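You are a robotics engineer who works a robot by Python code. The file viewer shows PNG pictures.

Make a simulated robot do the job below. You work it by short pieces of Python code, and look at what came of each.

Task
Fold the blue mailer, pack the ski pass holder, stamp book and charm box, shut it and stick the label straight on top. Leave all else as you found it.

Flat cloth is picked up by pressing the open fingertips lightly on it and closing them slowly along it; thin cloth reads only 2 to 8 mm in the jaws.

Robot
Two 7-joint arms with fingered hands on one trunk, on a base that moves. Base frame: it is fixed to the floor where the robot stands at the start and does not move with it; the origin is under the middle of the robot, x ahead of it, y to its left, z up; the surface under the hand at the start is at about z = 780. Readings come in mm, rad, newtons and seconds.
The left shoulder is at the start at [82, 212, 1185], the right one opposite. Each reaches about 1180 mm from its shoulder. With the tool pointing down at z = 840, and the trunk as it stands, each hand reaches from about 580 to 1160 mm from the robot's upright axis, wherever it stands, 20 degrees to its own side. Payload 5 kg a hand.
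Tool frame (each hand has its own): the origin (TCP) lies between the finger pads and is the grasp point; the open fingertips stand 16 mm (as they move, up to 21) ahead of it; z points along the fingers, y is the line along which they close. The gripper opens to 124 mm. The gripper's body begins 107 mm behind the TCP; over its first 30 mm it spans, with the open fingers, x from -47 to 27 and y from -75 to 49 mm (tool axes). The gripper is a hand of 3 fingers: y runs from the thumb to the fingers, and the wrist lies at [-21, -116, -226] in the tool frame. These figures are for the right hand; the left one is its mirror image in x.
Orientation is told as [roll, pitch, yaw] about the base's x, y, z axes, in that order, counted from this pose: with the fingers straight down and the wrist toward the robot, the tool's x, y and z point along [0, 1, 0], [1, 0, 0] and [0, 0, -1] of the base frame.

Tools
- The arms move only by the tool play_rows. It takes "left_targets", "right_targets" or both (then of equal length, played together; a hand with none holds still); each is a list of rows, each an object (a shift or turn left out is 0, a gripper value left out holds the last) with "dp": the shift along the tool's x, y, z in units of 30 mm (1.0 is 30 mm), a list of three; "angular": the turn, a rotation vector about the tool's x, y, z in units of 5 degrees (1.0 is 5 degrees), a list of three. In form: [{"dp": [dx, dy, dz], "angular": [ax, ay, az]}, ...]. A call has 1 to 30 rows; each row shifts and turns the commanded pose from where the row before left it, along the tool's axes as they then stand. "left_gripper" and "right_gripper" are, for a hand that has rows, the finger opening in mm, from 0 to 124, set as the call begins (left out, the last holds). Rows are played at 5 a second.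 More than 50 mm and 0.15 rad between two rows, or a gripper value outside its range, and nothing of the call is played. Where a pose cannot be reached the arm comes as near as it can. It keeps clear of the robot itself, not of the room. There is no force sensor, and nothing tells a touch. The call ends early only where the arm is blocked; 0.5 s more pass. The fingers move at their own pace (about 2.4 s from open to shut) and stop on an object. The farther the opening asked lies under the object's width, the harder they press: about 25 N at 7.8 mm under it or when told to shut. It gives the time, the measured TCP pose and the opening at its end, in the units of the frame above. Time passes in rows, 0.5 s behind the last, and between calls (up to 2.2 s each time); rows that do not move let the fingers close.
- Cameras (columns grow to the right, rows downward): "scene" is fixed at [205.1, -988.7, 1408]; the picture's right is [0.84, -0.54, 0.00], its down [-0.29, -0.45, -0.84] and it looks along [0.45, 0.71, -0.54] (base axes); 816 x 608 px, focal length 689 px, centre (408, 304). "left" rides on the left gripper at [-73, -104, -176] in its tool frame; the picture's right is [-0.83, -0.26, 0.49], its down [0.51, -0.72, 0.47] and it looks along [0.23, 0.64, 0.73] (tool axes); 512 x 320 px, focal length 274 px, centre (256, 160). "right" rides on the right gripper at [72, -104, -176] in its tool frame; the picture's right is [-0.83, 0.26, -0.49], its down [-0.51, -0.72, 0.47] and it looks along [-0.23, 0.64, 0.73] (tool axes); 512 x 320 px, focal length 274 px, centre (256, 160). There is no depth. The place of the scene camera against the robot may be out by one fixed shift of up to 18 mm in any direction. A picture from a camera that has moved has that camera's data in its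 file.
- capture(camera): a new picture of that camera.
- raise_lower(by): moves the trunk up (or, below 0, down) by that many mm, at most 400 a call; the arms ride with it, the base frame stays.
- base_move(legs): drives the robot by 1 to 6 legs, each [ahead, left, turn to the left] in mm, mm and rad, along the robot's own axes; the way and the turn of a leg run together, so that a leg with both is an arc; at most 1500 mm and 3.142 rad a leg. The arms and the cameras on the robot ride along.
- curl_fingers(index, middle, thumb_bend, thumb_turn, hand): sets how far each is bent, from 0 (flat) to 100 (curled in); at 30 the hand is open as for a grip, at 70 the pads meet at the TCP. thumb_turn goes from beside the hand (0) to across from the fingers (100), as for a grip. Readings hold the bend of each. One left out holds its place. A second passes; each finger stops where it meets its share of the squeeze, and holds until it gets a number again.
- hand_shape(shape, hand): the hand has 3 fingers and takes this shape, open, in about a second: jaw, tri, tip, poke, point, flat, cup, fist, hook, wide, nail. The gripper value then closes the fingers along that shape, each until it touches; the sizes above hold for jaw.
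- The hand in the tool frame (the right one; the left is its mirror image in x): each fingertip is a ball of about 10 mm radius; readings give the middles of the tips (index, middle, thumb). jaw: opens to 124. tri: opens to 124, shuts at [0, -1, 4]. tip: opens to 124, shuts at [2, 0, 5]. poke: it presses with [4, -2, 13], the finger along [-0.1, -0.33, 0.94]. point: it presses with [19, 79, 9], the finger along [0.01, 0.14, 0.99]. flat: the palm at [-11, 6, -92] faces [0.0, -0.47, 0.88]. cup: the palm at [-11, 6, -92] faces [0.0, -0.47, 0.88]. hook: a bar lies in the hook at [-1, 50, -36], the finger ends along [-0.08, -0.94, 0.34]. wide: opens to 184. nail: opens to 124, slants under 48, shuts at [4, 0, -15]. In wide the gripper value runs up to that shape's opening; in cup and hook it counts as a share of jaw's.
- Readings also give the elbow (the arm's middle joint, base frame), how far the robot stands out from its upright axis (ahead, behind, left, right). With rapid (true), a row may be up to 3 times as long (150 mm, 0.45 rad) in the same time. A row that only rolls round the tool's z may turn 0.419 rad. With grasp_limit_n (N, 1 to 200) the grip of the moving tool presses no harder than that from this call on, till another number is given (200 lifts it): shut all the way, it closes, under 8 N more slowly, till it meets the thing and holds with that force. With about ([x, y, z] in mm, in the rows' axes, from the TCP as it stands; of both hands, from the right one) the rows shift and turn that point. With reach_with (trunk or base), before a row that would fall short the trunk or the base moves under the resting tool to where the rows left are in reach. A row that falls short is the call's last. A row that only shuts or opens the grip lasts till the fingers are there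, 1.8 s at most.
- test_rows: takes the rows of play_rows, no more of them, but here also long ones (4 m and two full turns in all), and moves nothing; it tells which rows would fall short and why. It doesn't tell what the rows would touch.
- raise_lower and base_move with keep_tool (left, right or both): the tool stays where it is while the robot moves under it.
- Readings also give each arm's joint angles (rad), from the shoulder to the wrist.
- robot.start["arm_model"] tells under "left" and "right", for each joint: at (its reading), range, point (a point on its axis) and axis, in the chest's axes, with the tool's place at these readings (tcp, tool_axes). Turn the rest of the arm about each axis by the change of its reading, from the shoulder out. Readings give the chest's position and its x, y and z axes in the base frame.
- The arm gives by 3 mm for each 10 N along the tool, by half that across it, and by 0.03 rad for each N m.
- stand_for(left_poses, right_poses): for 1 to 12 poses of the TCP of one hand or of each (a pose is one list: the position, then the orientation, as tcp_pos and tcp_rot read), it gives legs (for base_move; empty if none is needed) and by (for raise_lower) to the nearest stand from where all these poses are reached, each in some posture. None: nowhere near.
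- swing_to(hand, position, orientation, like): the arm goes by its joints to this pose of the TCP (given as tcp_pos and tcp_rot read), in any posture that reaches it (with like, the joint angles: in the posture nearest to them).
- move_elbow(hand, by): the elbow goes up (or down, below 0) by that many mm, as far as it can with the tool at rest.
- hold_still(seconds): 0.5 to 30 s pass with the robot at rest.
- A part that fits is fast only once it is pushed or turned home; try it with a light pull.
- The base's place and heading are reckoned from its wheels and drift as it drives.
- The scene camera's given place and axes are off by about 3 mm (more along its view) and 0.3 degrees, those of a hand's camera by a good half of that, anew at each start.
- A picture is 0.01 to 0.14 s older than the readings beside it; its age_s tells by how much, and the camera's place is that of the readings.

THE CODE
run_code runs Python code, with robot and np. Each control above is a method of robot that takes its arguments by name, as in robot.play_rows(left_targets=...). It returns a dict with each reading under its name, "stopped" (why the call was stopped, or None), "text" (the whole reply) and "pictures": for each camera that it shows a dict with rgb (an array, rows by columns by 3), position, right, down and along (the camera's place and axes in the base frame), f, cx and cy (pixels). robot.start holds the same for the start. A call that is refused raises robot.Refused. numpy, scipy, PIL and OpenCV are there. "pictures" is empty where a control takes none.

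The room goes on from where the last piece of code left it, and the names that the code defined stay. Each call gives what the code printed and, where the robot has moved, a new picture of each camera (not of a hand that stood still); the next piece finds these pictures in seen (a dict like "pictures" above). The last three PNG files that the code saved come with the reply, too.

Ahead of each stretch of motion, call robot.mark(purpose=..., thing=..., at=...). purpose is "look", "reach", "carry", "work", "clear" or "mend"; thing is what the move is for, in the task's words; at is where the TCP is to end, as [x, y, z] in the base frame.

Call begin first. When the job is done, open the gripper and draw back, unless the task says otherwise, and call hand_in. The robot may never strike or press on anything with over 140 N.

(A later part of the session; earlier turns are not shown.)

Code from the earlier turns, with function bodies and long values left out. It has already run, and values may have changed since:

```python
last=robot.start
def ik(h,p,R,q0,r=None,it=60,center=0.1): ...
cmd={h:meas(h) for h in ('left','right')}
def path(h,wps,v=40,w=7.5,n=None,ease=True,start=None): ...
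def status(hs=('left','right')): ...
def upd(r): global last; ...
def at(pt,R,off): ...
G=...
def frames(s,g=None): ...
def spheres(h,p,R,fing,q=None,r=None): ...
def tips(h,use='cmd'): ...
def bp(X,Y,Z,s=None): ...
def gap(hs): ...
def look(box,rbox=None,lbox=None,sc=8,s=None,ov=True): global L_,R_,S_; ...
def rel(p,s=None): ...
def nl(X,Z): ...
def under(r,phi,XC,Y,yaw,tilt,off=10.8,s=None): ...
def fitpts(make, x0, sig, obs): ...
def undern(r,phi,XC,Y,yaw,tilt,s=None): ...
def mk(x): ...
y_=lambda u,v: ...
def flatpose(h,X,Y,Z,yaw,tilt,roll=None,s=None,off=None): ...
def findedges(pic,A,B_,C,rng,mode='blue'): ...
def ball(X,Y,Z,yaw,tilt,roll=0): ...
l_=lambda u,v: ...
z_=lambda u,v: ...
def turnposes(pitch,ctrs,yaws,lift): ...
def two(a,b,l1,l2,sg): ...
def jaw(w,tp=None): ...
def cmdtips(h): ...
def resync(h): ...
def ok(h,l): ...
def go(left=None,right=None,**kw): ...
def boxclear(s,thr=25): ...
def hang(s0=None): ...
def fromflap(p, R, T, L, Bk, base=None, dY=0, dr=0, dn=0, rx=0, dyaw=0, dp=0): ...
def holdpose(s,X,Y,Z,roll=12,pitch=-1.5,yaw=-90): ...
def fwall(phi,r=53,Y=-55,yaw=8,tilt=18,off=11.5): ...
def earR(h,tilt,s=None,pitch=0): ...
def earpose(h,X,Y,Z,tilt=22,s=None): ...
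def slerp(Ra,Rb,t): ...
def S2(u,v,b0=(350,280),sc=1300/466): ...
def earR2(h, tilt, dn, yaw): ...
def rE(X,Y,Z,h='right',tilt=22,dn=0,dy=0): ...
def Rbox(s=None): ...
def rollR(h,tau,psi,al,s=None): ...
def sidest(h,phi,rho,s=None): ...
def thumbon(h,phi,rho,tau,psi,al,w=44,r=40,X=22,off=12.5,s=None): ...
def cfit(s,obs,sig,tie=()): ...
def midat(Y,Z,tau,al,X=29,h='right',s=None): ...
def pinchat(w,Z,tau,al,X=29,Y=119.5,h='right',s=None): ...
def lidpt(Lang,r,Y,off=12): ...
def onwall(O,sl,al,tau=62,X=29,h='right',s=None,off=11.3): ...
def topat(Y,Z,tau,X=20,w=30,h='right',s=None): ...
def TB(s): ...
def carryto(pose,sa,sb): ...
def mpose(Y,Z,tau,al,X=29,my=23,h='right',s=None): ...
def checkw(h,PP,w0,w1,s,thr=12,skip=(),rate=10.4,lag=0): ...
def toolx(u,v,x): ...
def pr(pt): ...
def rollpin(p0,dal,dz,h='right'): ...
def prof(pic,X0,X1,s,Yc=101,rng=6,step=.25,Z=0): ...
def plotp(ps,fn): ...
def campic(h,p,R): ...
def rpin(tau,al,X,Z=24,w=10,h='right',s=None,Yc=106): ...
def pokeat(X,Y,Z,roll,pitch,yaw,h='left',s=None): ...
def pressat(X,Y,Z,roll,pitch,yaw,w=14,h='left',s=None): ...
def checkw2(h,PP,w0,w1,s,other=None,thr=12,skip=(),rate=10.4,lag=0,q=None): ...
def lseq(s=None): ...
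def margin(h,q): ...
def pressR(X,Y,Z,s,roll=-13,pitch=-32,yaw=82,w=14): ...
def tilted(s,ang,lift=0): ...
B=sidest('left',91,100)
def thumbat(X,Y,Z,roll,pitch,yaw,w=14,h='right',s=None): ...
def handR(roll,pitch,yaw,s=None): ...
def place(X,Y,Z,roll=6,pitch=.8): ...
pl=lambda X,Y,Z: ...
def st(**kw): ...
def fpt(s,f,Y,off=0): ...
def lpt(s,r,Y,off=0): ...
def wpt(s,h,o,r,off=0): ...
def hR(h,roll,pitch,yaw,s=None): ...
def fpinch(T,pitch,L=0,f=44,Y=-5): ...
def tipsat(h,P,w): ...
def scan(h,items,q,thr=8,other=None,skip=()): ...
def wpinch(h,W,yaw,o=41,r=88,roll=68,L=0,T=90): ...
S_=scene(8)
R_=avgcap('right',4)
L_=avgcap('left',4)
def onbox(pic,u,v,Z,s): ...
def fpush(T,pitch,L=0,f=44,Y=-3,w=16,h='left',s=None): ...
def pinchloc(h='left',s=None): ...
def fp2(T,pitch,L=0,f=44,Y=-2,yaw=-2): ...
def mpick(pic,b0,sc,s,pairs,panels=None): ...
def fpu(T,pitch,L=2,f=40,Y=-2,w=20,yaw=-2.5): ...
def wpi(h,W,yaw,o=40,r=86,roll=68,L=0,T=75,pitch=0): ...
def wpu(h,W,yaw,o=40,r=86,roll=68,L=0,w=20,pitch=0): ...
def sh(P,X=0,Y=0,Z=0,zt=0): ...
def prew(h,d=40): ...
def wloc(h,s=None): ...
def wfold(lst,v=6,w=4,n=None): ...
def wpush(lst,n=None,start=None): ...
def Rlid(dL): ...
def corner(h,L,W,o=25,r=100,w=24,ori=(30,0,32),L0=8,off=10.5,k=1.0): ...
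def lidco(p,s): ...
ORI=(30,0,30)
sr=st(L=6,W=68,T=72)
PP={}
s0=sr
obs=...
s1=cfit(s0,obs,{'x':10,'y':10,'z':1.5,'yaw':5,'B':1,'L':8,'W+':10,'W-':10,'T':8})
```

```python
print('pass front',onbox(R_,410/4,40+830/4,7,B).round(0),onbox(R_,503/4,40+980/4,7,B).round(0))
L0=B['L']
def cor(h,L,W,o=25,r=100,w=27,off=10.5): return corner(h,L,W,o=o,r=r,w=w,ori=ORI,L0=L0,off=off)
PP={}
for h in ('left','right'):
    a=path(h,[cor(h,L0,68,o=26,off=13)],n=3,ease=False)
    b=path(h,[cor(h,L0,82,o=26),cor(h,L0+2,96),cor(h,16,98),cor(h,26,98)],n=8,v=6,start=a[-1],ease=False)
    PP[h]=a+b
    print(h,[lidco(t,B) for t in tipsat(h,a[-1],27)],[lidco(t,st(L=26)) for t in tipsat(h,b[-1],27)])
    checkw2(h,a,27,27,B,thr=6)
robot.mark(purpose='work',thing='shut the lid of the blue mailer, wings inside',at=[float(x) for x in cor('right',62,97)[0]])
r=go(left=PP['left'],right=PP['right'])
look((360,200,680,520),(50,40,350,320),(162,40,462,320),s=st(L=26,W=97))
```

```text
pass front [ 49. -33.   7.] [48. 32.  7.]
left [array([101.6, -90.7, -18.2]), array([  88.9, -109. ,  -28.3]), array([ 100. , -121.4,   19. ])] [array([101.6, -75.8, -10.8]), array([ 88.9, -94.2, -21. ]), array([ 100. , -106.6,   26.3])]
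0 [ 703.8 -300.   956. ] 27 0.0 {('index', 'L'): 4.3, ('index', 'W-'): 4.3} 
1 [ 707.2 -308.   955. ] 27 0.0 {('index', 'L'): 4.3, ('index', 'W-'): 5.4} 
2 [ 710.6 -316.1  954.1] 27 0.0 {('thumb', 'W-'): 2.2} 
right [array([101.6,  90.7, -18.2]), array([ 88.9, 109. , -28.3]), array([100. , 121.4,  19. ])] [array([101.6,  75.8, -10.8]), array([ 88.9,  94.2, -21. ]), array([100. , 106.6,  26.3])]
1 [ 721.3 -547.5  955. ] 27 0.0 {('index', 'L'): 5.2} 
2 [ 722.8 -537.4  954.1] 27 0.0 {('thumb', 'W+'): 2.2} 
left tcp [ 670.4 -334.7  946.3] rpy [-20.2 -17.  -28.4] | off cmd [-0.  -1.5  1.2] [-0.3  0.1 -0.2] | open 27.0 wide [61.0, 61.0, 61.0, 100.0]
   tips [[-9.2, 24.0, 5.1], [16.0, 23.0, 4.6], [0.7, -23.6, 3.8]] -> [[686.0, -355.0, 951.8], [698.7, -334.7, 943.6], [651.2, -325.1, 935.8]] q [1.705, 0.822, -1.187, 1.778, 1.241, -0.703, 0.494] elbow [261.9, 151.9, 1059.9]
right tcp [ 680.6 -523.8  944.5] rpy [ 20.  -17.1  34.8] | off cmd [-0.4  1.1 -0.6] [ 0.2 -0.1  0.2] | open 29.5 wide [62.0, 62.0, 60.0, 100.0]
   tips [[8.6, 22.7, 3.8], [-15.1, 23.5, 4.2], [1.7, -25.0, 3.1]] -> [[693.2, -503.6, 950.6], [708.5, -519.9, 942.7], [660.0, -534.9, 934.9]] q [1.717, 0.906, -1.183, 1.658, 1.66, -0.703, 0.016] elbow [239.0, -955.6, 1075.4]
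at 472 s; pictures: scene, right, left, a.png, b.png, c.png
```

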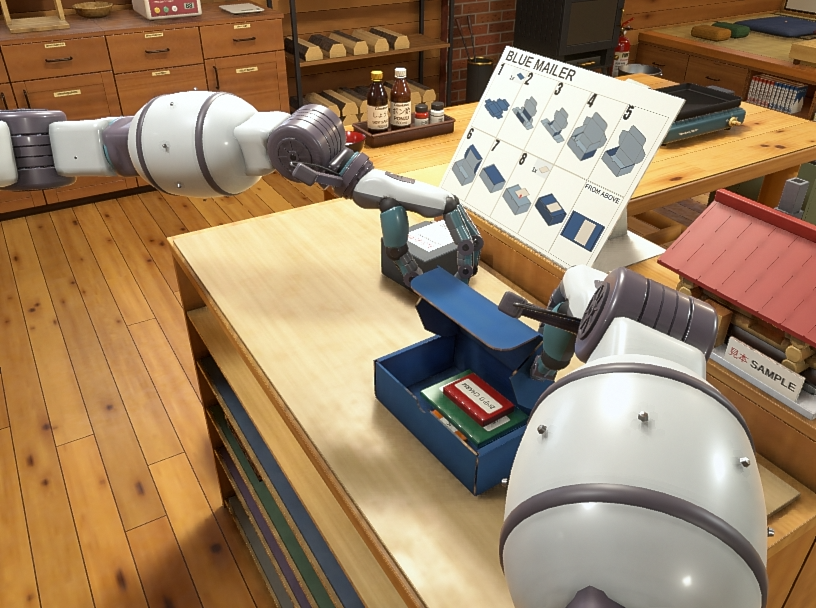

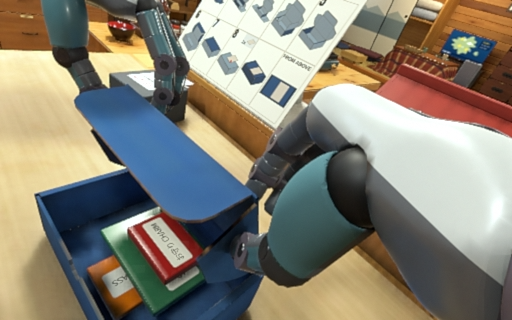

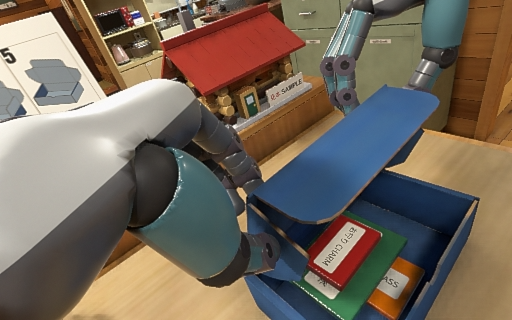

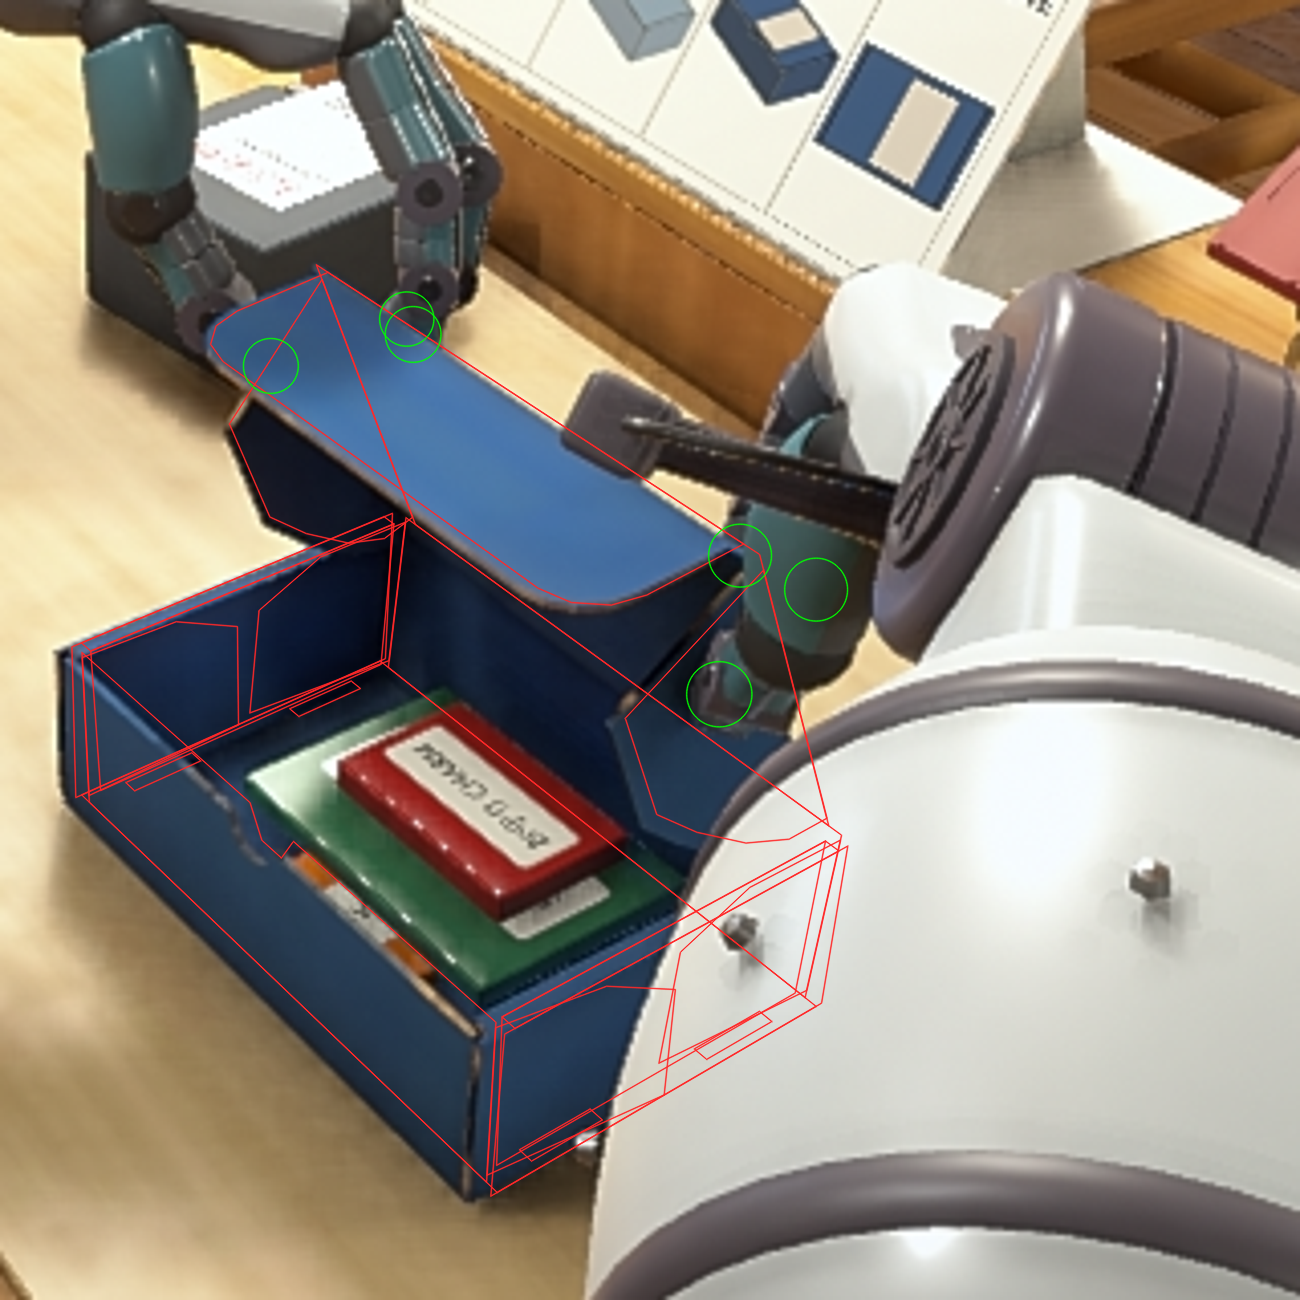

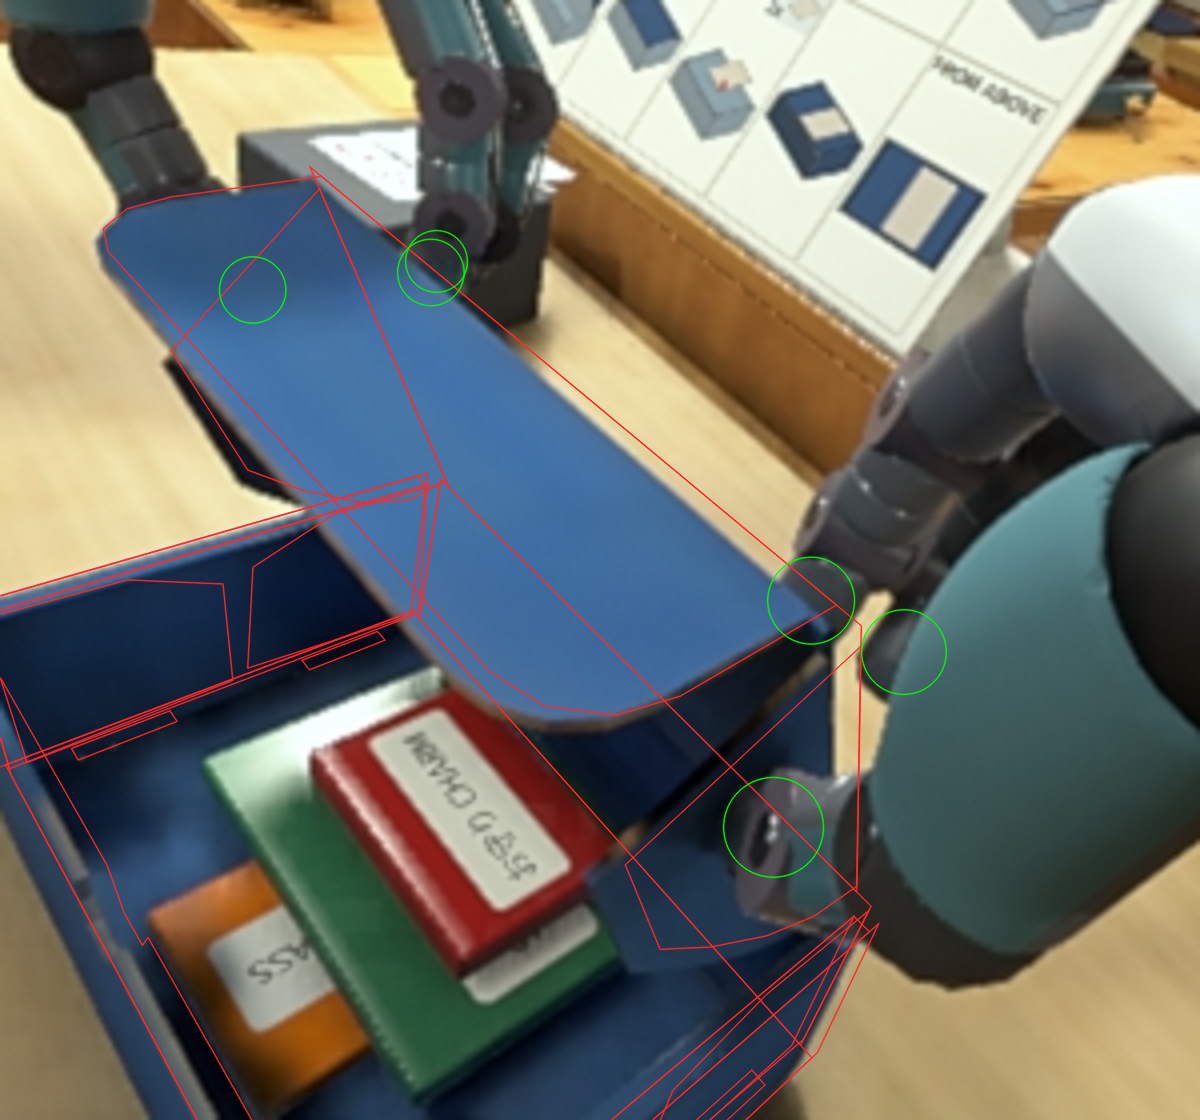

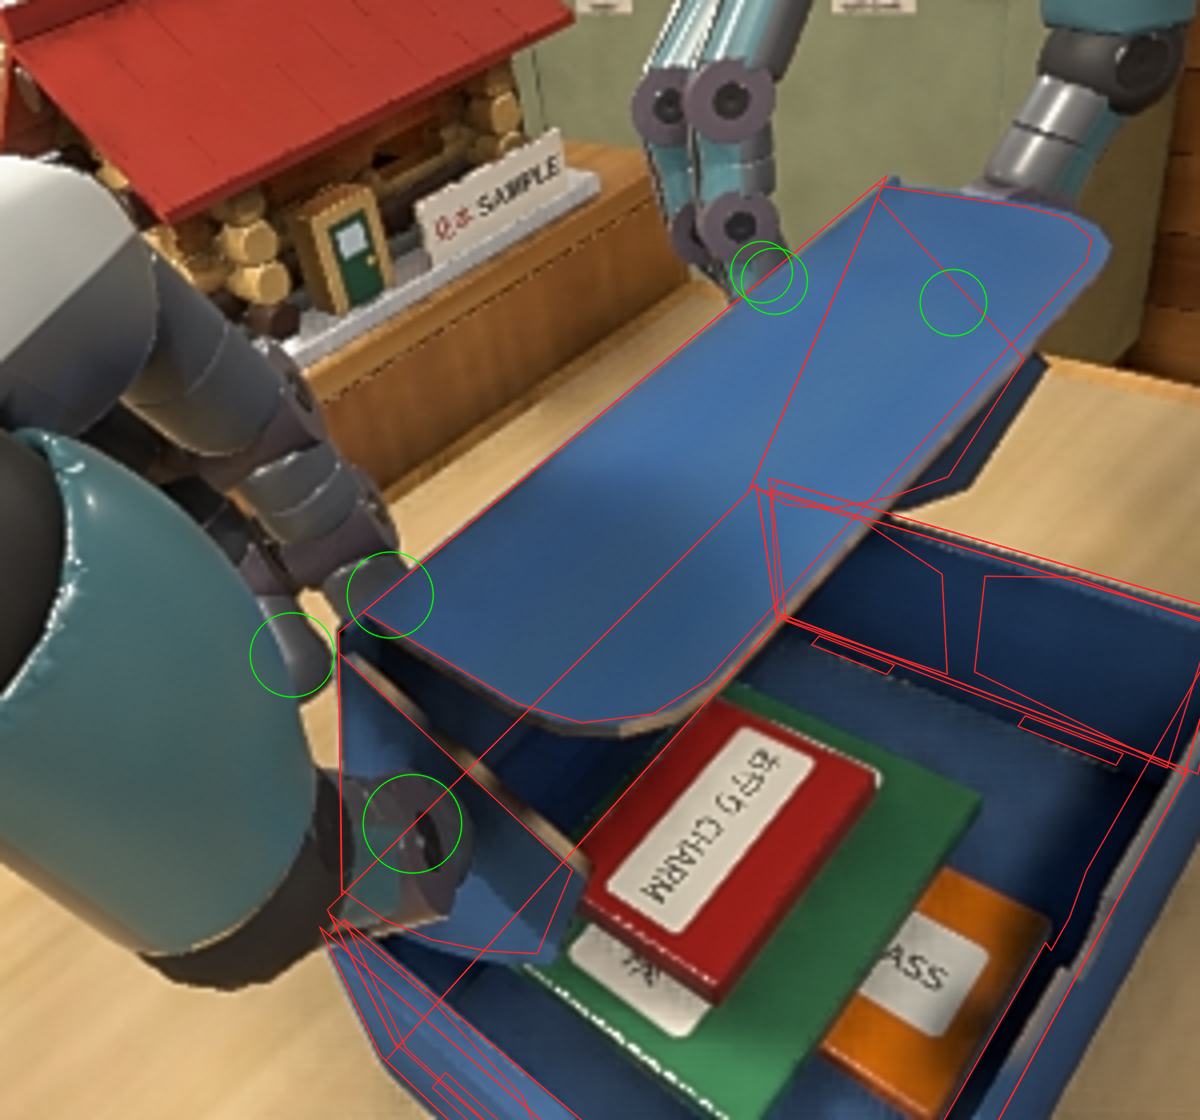

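```python
status()
s0=st(L=26,W=97)
obs=[mpick(S_,(360,200),1300/320,s0,[(491,1195,472,1203,'base'),(76,797,62,803,'base'),(72,646,55,652,'O-'),(502,1017,482,1022,'O+'),(231,428,225,431,'W-'),(270,517,263,523,'W-'),(626,718,608,722,'W+'),(657,814,640,828,'W+'),(317,265,315,266,'L')]),
     mpick(R_,(50,40),4,s0,[(861,626,832,632,'L'),(626,864,585,876,'W+'),(660,948,625,972,'W+'),(172,353,163,364,'W-'),(248,470,240,484,'W-'),(143,945,112,955,'F'),(107,864,90,880,'F')]),
     mpick(L_,(162,40),4,s0,[(339,633,338,632,'L'),(887,176,895,177,'L'),(572,871,590,876,'W-'),(539,953,552,962,'W-'),(1022,357,1048,362,'W+'),(949,476,972,487,'W+'),(1052,950,1068,972,'F')])]
s1=cfit(s0,obs,{'x':10,'y':10,'z':1.5,'yaw':5,'B':3,'L':8,'W+':10,'W-':10,'F':2,'ry':1.5})
for h in ('left','right'): print([lidco(t,s1) for t in tips(h,'meas')])
```

```text
left tcp [ 670.4 -334.7  946.3] rpy [-20.2 -17.  -28.4] | off cmd [-0.  -1.5  1.2] [-0.3  0.1 -0.2] | open 27.0 wide [61.0, 61.0, 61.0, 100.0]
   tips [[-9.2, 24.0, 5.1], [16.0, 23.0, 4.6], [0.7, -23.6, 3.8]] -> [[686.0, -355.0, 951.8], [698.7, -334.7, 943.6], [651.2, -325.1, 935.8]] q [1.705, 0.822, -1.187, 1.778, 1.241, -0.703, 0.494] elbow [261.9, 151.9, 1059.9]
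right tcp [ 680.6 -523.8  944.5] rpy [ 20.  -17.1  34.8] | off cmd [-0.4  1.1 -0.6] [ 0.2 -0.1  0.2] | open 29.5 wide [62.0, 62.0, 60.0, 100.0]
   tips [[8.6, 22.7, 3.8], [-15.1, 23.5, 4.2], [1.7, -25.0, 3.1]] -> [[693.2, -503.6, 950.6], [708.5, -519.9, 942.7], [660.0, -534.9, 934.9]] q [1.717, 0.906, -1.183, 1.658, 1.66, -0.703, 0.016] elbow [239.0, -955.6, 1075.4]
far (502, 1017, 482, 1022, 'O+') ('O+', 64.5, 68) [ 505. 1034.]
{'x': 641.3, 'y': -429.5, 'z': 785.8, 'yaw': -177.7, 'B': 86.6, 'L': 24.1, 'W+': 97.1, 'W-': 100.9, 'F': 90.5, 'ry': -0.5} err [0.4 1.3 0.6 5.7 0.7 0.2 0.6 1.3 0.8 2.3 2.5 1.8 2.3 1.9 0.9 2.7 2.7 1.8 0.8 1.2 1.  0.1 0.5]
[array([103.6, -72.6, -14.3]), array([ 91.3, -92.3, -24.1]), array([ 100.1, -103.9,   22.7])]
[array([102.1,  76.2, -14.9]), array([ 89.6,  93.1, -26. ]), array([ 99.3, 106.1,  22.8])]
at 472 s; pictures: none, as the robot has not moved
```

```python
B.update(x=642.0,y=-429.7,z=787.2,yaw=-177.5,B=86.6,L=24.1,F=90.,**{'W+':97.,'W-':100.})
def hinge_rot(P,dL,s=None):
    o=frames(s or B)['L'][0];Rr=Rlid(dL);return (o+Rr@(P[0]-o),Rr@P[1])
PP={h:path(h,[hinge_rot(cmd[h],d) for d in (10,20,30,37)],v=9,w=4.5) for h in ('left','right')}
for h in PP:
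    print(len(PP[h]));checkw2(h,PP[h][-1:],27,27,st(L=61),thr=8)
print(gap([spheres(h,*PP[h][-1],jaw(27),np.array(last[h+'_joint angles'])) for h in PP]))
robot.mark(purpose='work',thing='shut the lid of the blue mailer, wings inside',at=[float(x) for x in PP['right'][-1][0]])
r=go(left=PP['left'],right=PP['right'])
look((340,220,660,540),(50,40,350,320),(162,40,462,320),s=st(L=61))
```

```text
10
0 [ 621.6 -335.3  904.1] 27 0.0 {('index', 'L'): 3.1, ('thumb', 'W-'): -1.0} 
10
0 [ 631.7 -527.   905.4] 27 0.0 {('index', 'L'): 4.7, ('thumb', 'W+'): -0.4} 
(132.8, 'index', 'index')
left tcp [ 621.6 -335.5  904.8] rpy [  6.4 -46.8 -42.9] | off cmd [-0.  -0.2  0.7] [-0.3  0.1 -0.1] | open 28.5 wide [62.0, 61.0, 60.0, 100.0]
   tips [[-8.3, 22.6, 5.8], [16.0, 23.0, 4.6], [0.1, -24.5, 2.7]] -> [[631.3, -354.9, 916.7], [645.8, -335.6, 919.6], [611.0, -325.1, 885.1]] q [1.182, 0.85, -0.895, 2.035, 0.19, -0.379, 0.749] elbow [154.0, 164.0, 929.6]
right tcp [ 632.  -526.1  905.8] rpy [ -7.2 -46.1  49.7] | off cmd [0.3 0.9 0.4] [0.2 0.2 0.3] | open 27.1 wide [62.0, 63.0, 61.0, 100.0]
   tips [[8.9, 21.9, 3.2], [-15.2, 22.3, 3.9], [-0.8, -23.7, 3.0]] -> [[637.4, -506.7, 918.6], [654.8, -523.3, 920.5], [623.6, -537.8, 886.7]] q [1.302, 1.037, -1.009, 1.934, 0.988, -0.098, 0.084] elbow [132.7, -995.0, 1002.5]
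at 474 s; pictures: scene, right, left, a.png, b.png, c.png
```

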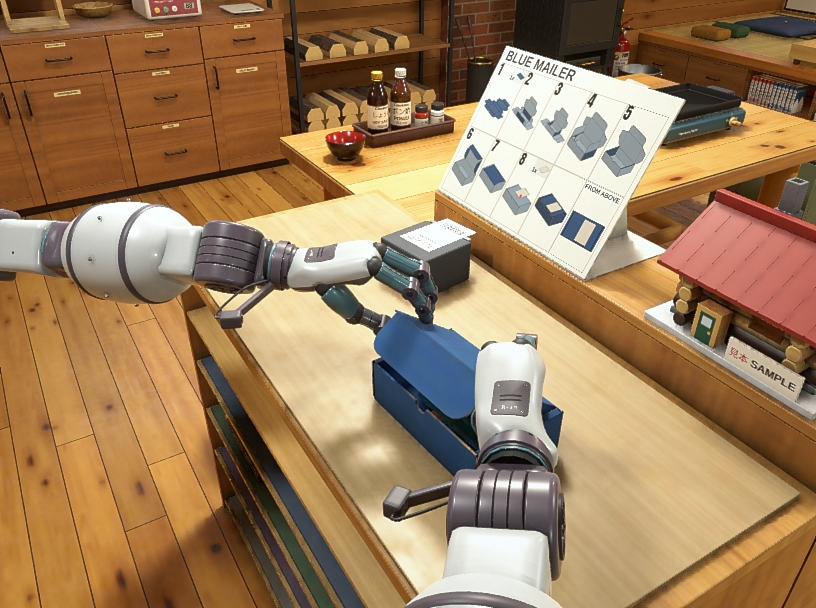

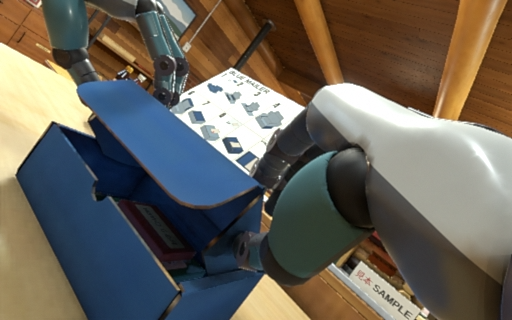

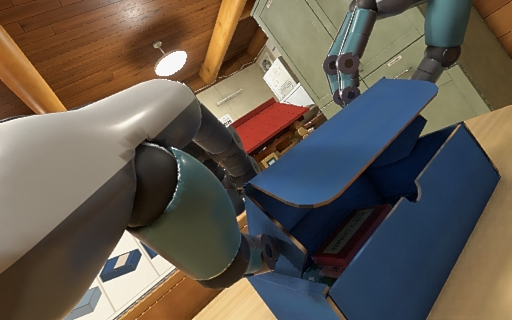

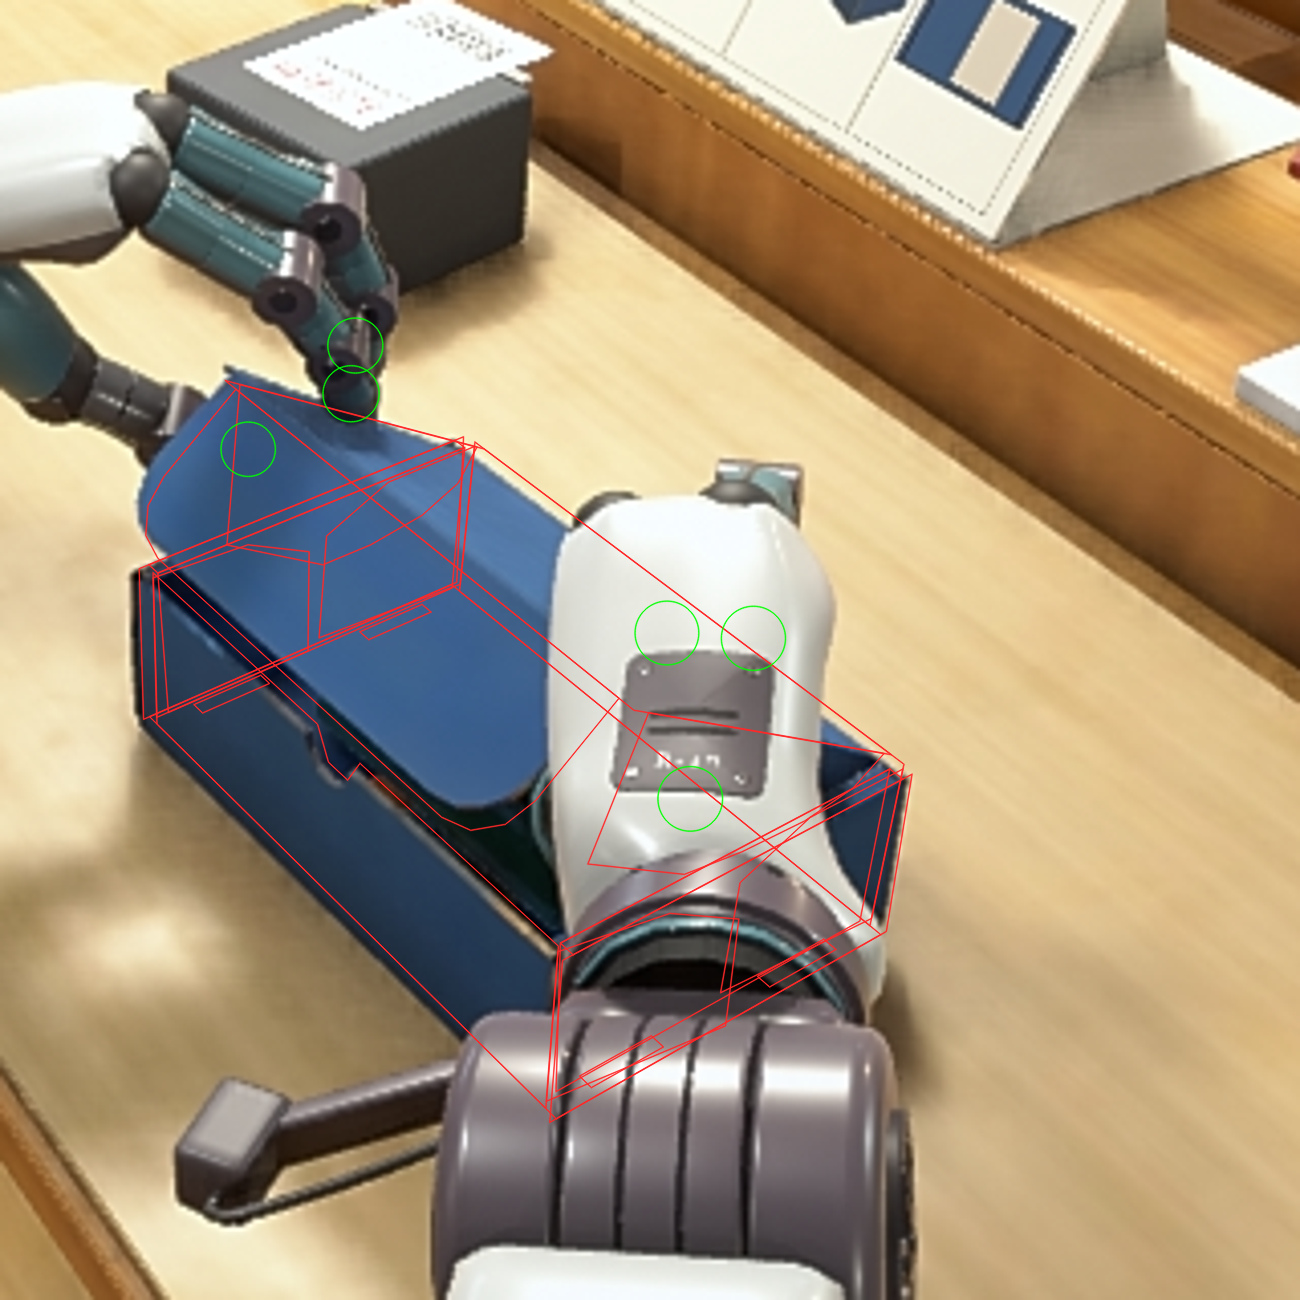

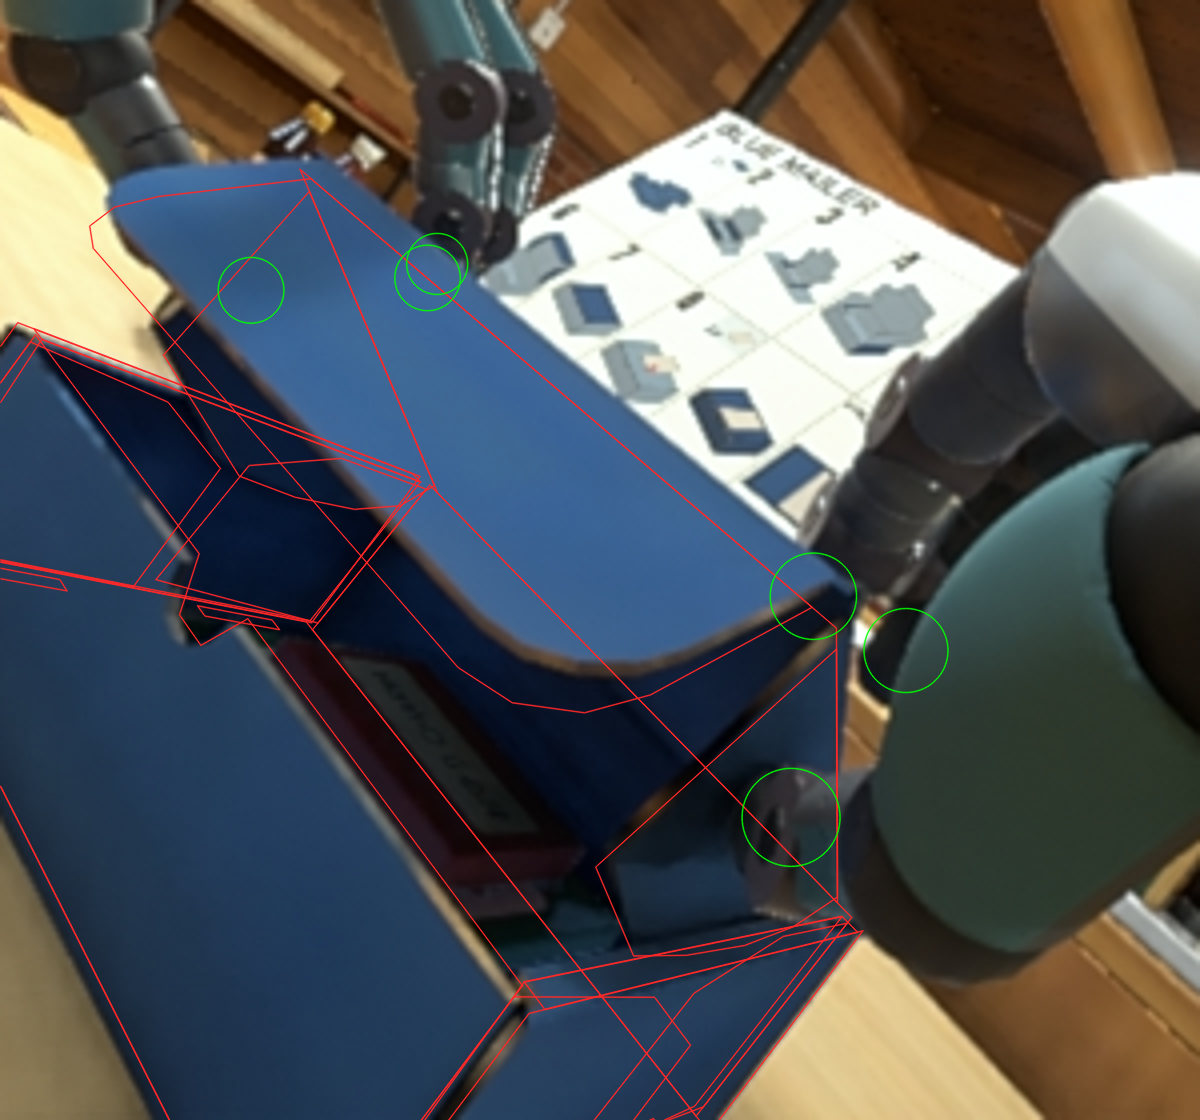

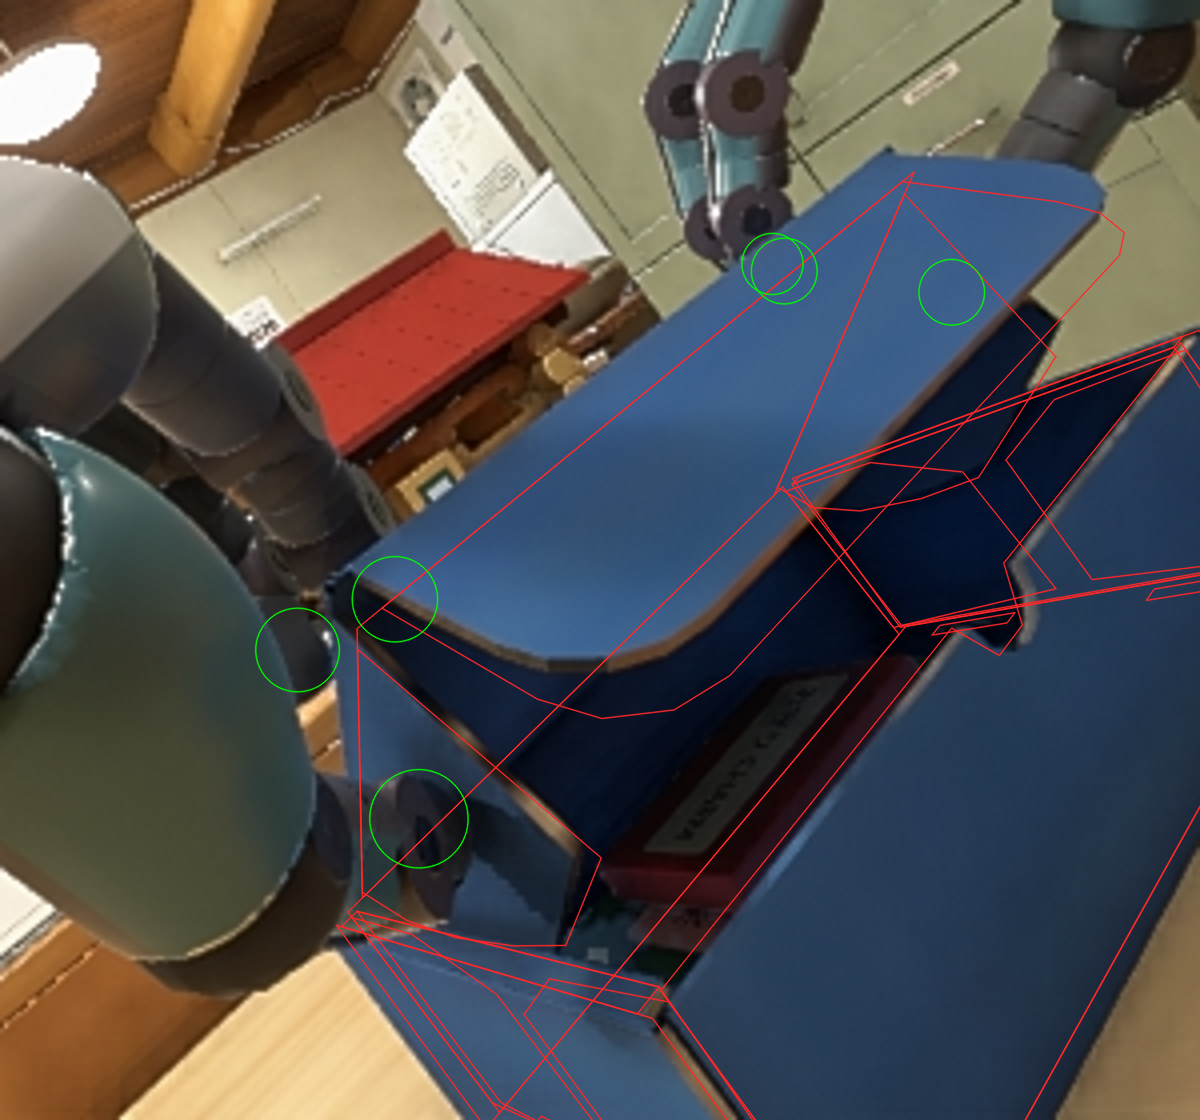

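```python
s0=st(L=61)
obs=[mpick(S_,(340,220),1300/320,s0,[(144,719,138,726,'base'),(139,569,131,575,'O-'),(911,775,907,781,'O+'),(886,932,882,936,'base'),(226,380,224,366,'L'),(470,830,458,805,'T')]),
     mpick(R_,(50,40),4,s0,[(836,628,852,590,'L'),(300,170,322,157,'L'),(596,867,607,838,'W+'),(164,354,152,326,'W-'),(584,712,603,667,'T'),(199,553,192,560,'F'),(247,619,243,626,'F'),(18,323,10,330,'O-'),(862,931,862,937,'O+')]),
     mpick(L_,(162,40),4,s0,[(357,628,328,582,'L'),(913,172,888,149,'L'),(601,857,583,850,'W-'),(1055,357,1061,322,'W+'),(602,718,548,664,'T'),(1004,564,1015,560,'F'),(337,927,329,942,'O-')])]
s1=cfit(s0,obs,{'x':10,'y':10,'z':1.5,'yaw':5,'B':3,'L':8,'W+':10,'W-':10,'F':2,'T':5})
B.update({k:float(s1[k]) for k in ('x','y','yaw','B','L','z','W+','W-','T','F')})
for h in ('left','right'): print([lidco(t,B) for t in tips(h,'meas')])
def flaptip(s): return rel(fpt(s,G['fl'],0)).round(1)
for L_a,T_a in [(B['L'],72),(62,72),(62,90),(62,100),(62,110),(66,108),(70,108),(74,108)]:
    s=st(L=L_a,T=T_a);print(L_a,T_a,'crease',rel(fpt(s,0,0)).round(1),'tip',flaptip(s),'wing corner',rel(wpt(s,'right',52.3,57.6)).round(1))
look(None,(50,40,350,320),(162,40,462,320))
```

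```text
{'x': 641.1, 'y': -429.3, 'z': 785.5, 'yaw': -177.5, 'B': 91.3, 'L': 51.9, 'W+': 96.2, 'W-': 96.4, 'F': 91.0, 'T': 72.1} err [2.4 1.3 0.7 1.7 1.1 0.9 2.  3.1 0.3 2.2 3.2 0.4 1.  1.3 0.9 3.9 2.5 1.6 0.6 6.1 3.  3.1]
[array([ 96.6, -74.8, -11.1]), array([ 86.1, -93.4, -22.7]), array([  92.9, -105.4,   25.5])]
[array([ 98.1,  77.1, -12.4]), array([ 85.9,  94.5, -23.9]), array([ 91.1, 107.6,  22.2])]
51.92752504085992 72 crease [ 40.   -0.  142.5] tip [ 86.1  -0.  110. ] wing corner [13.2 94.1 57.3]
62 72 crease [ 52.   -0.  123.1] tip [91.7  0.  83. ] wing corner [10.7 94.1 43.8]
62 90 crease [ 52.1  -0.  122.9] tip [77.5 -0.  72.5] wing corner [10.7 94.1 43.8]
62 100 crease [ 52.2  -0.  122.8] tip [68.4 -0.  68.8] wing corner [10.7 94.1 43.8]
62 110 crease [ 52.2   0.  122.7] tip [58.8  0.  66.7] wing corner [10.7 94.1 43.8]
66 108 crease [ 56.   -0.  114.5] tip [60.6  0.  58.2] wing corner [ 9.1 94.1 38.7]
70 108 crease [ 59.2   0.  106. ] tip [59.9  0.  49.6] wing corner [ 7.1 94.1 33.6]
74 108 crease [61.8  0.  97.3] tip [58.5  0.  40.9] wing corner [ 4.8 94.1 28.7]
at 474 s; pictures: b.png, c.png
```

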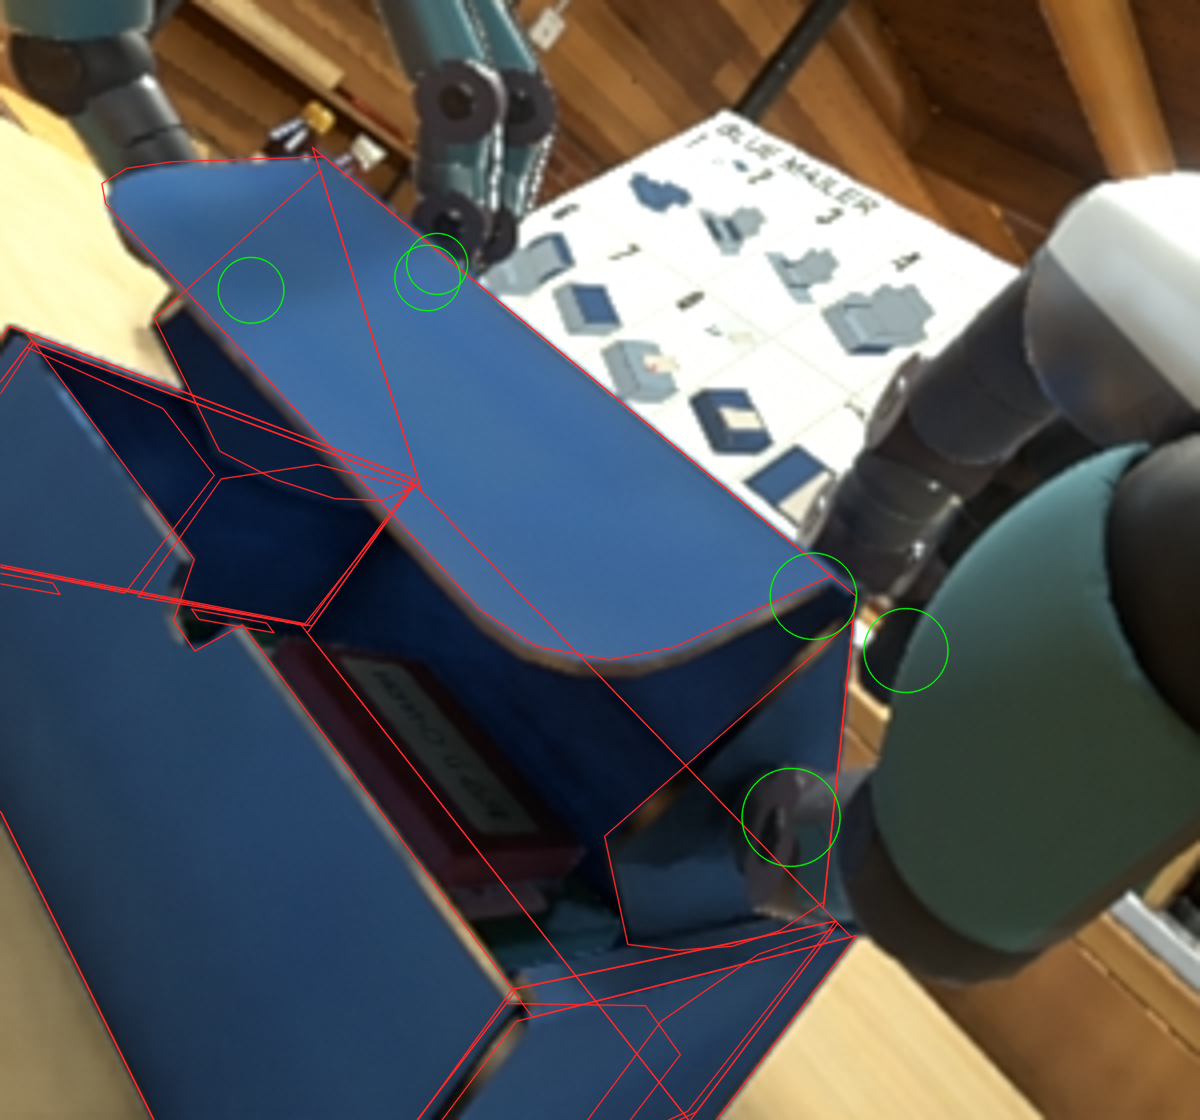

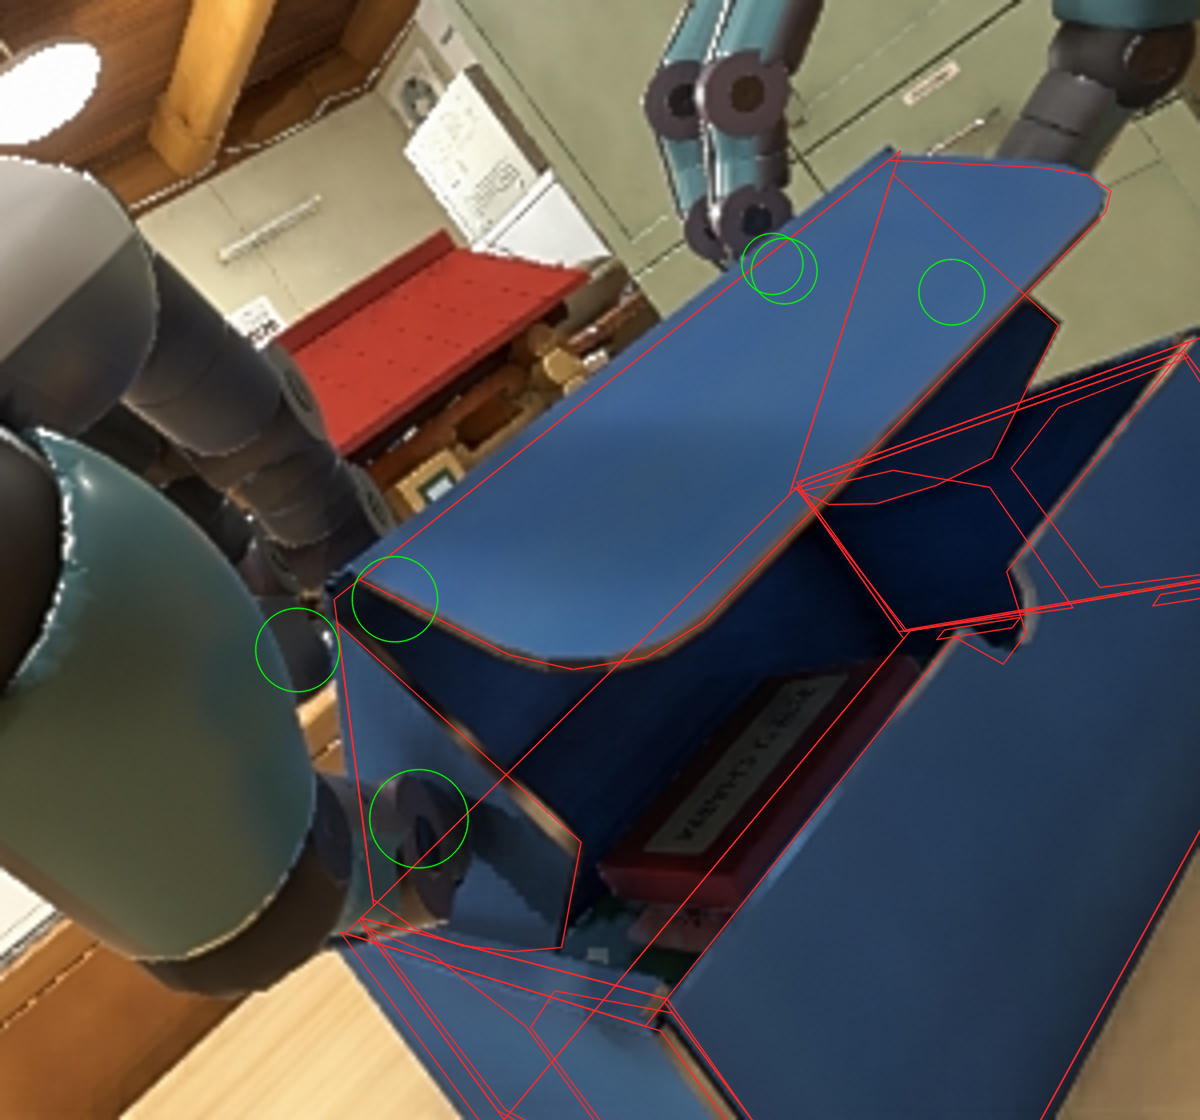

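```python
def fgrip(L,T,f,rf=90,Y=0,yaw=0,roll=0,offt=10.5,offf=10.5):
    s=st(L=L,T=T);t=fpt(s,f,Y,off=offt);g_=lpt(s,rf,Y,off=offf);d=rel(g_)-rel(t)
    w=np.linalg.norm(d)-20.5;pitch=-np.degrees(np.arctan2(d[2],-d[0]))-np.degrees(np.arctan2(1.5,w+20.5))
    return at(t,handR(roll,pitch,yaw),(0,-w/2-10.5,3.2)),w
dL=6.5;L1=B['L']+dL
C1={h:hinge_rot(cmd[h],dL) for h in ('left','right')}
qL=np.array(last['left_joint angles']);qR=np.array(last['right_joint angles'])
qL1,_=ik('left',*C1['left'],qL,center=.02,it=50)
spL=spheres('left',*C1['left'],jaw(27),qL1)
items=[]
for L_a,T_a,f_ in [(L1,72,38),(L1,92,35),(L1,112,33),(66,111,33),(70,109,33)]:
    P,w=fgrip(L_a,T_a,f_);items.append((P,w,st(L=L_a,T=T_a)));print(round(w,1),flaptip(st(L=L_a,T=T_a)))
_=scan('right',items,qR,thr=8,other=spL)
P0,w0=fgrip(L1,72,38,offt=15,offf=13)
print(w0)
wps=[sh(C1['right'],X=0,Y=14,Z=22),(bp(48,62,150),handR(-3,-25,26)),sh(P0,Z=22,X=2),P0]
PRr=path('right',wps,v=25,w=7.5,start=C1['right']);print(len(PRr))
checkw2('right',PRr,27,w0,st(L=L1),other=spL,thr=8)
```

```text
55.3 [90.2 -0.  92.7]
47.4 [75.   0.  80.4]
38.8 [56.5  0.  74. ]
39.2 [57.7  0.  58. ]
40.0 [58.9  0.  49.5]
[ 46.   0. 120.] [ 0. -6.  2.] 0.0 [ 1.5  0.6 -1.   2.   0.5 -1.6  1. ] {('index', 'L'): 0.3, ('middle', 'L'): -0.1, ('thumb', 'T'): -0.2} (47.0, 'index', 'index')
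[ 42.   0. 116.] [  0. -14.   2.] 0.0 [ 1.6  0.7 -1.1  2.1  0.4 -1.5  1.2] {('index', 'L'): 0.3, ('middle', 'L'): -0.1, ('thumb', 'T'): -0.3} (45.4, 'index', 'index')
[ 37.  -0. 113.] [  0. -22.   2.] 0.0 [ 1.5  0.7 -1.2  2.1  0.2 -1.4  1.2] {('index', 'L'): 0.2, ('middle', 'L'): -0.1, ('thumb', 'T'): -0.3} (44.1, 'index', 'index')
[43.  0. 99.] [  0. -29.   2.] 0.0 [ 1.4  0.7 -1.1  2.2 -0.  -1.4  1.2] {('index', 'L'): 0.2, ('middle', 'L'): -0.1, ('thumb', 'T'): -0.3} (39.8, 'index', 'index')
[45.  0. 92.] [ -0. -32.   2.] 0.0 [ 1.3  0.6 -1.1  2.2 -0.1 -1.4  1.2] {('thumb', 'F'): 4.2, ('index', 'L'): 0.2, ('middle', 'L'): -0.1, ('thumb', 'T'): -0.3} (39.4, 'index', 'index')
59.45403352135199
12
3 [ 610.1 -521.7  932.1] 59 0.0 {('thumb', 'T'): 6.2} 
4 [ 601.1 -507.8  934.6] 59 0.0 {('thumb', 'T'): 1.1} 
11 [ 594.5 -431.3  908.3] 59 0.0 {('index', 'L'): 2.8, ('middle', 'L'): 2.4, ('thumb', 'T'): 4.3}
at 474 s; pictures: none, as the robot has not moved
```

```python
wps=[sh(C1['right'],X=2,Y=15,Z=24),(bp(60,72,156),handR(-3,-27,30)),sh(P0,Z=26,X=6,Y=8),P0]
PRr=path('right',wps,v=25,w=7.5,start=C1['right']);print(len(PRr))
checkw2('right',PRr,27,w0,st(L=L1),other=spL,thr=8)
r=go(left=path('left',[C1['left']],n=2),right=path('right',[C1['right']],n=2),quiet=True)
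B['L']=L1
robot.mark(purpose='reach',thing='tuck flap of the blue mailer',at=[float(x) for x in P0[0]])
r=go(right=PRr,rg=round(w0))
status()
look((340,220,660,540),(50,40,350,320),(162,40,462,320))
```

```text
13
12 [ 594.5 -431.3  908.3] 59 0.0 {('index', 'L'): 2.8, ('middle', 'L'): 2.4, ('thumb', 'T'): 4.3} 
right tcp [ 593.9 -429.6  908.1] rpy [ 0.1 -5.1  2.6] | off cmd [-0.6  1.7 -0.2] [ 0.1 -0.1  0.2] | open 56.9 wide [51.0, 51.0, 52.0, 100.0]
   tips [[8.5, 39.2, 5.4], [-14.8, 40.1, 5.0], [0.8, -40.3, 4.0]] -> [[633.0, -419.3, 906.2], [634.9, -442.5, 906.7], [554.1, -430.6, 900.5]] q [1.356, 0.469, -0.792, 2.032, 0.408, -1.703, 0.864] elbow [272.5, -793.2, 904.7]
left tcp [ 616.  -335.   894.7] rpy [ 13.8 -50.8 -48.5] | off cmd [ 0.   0.5 -0.1] [-0.   0.3 -0.2] | open 27.2 wide [61.0, 61.0, 61.0, 100.0]
   tips [[-8.3, 22.6, 5.8], [16.0, 23.0, 4.6], [-0.6, -24.7, 4.6]] -> [[624.4, -354.6, 907.4], [638.4, -335.3, 912.1], [608.4, -325.6, 872.7]] q [1.056, 0.806, -0.803, 2.032, 0.038, -0.305, 0.724] elbow [129.4, 152.1, 891.9]
right tcp [ 593.9 -429.6  908.1] rpy [ 0.1 -5.1  2.6] | off cmd [-0.6  1.7 -0.2] [ 0.1 -0.1  0.2] | open 56.9 wide [51.0, 51.0, 52.0, 100.0]
   tips [[8.5, 39.2, 5.4], [-14.8, 40.1, 5.0], [0.8, -40.3, 4.0]] -> [[633.0, -419.3, 906.2], [634.9, -442.5, 906.7], [554.1, -430.6, 900.5]] q [1.356, 0.469, -0.792, 2.032, 0.408, -1.703, 0.864] elbow [272.5, -793.2, 904.7]
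at 478 s; pictures: scene, right, left, a.png, b.png, c.png
```

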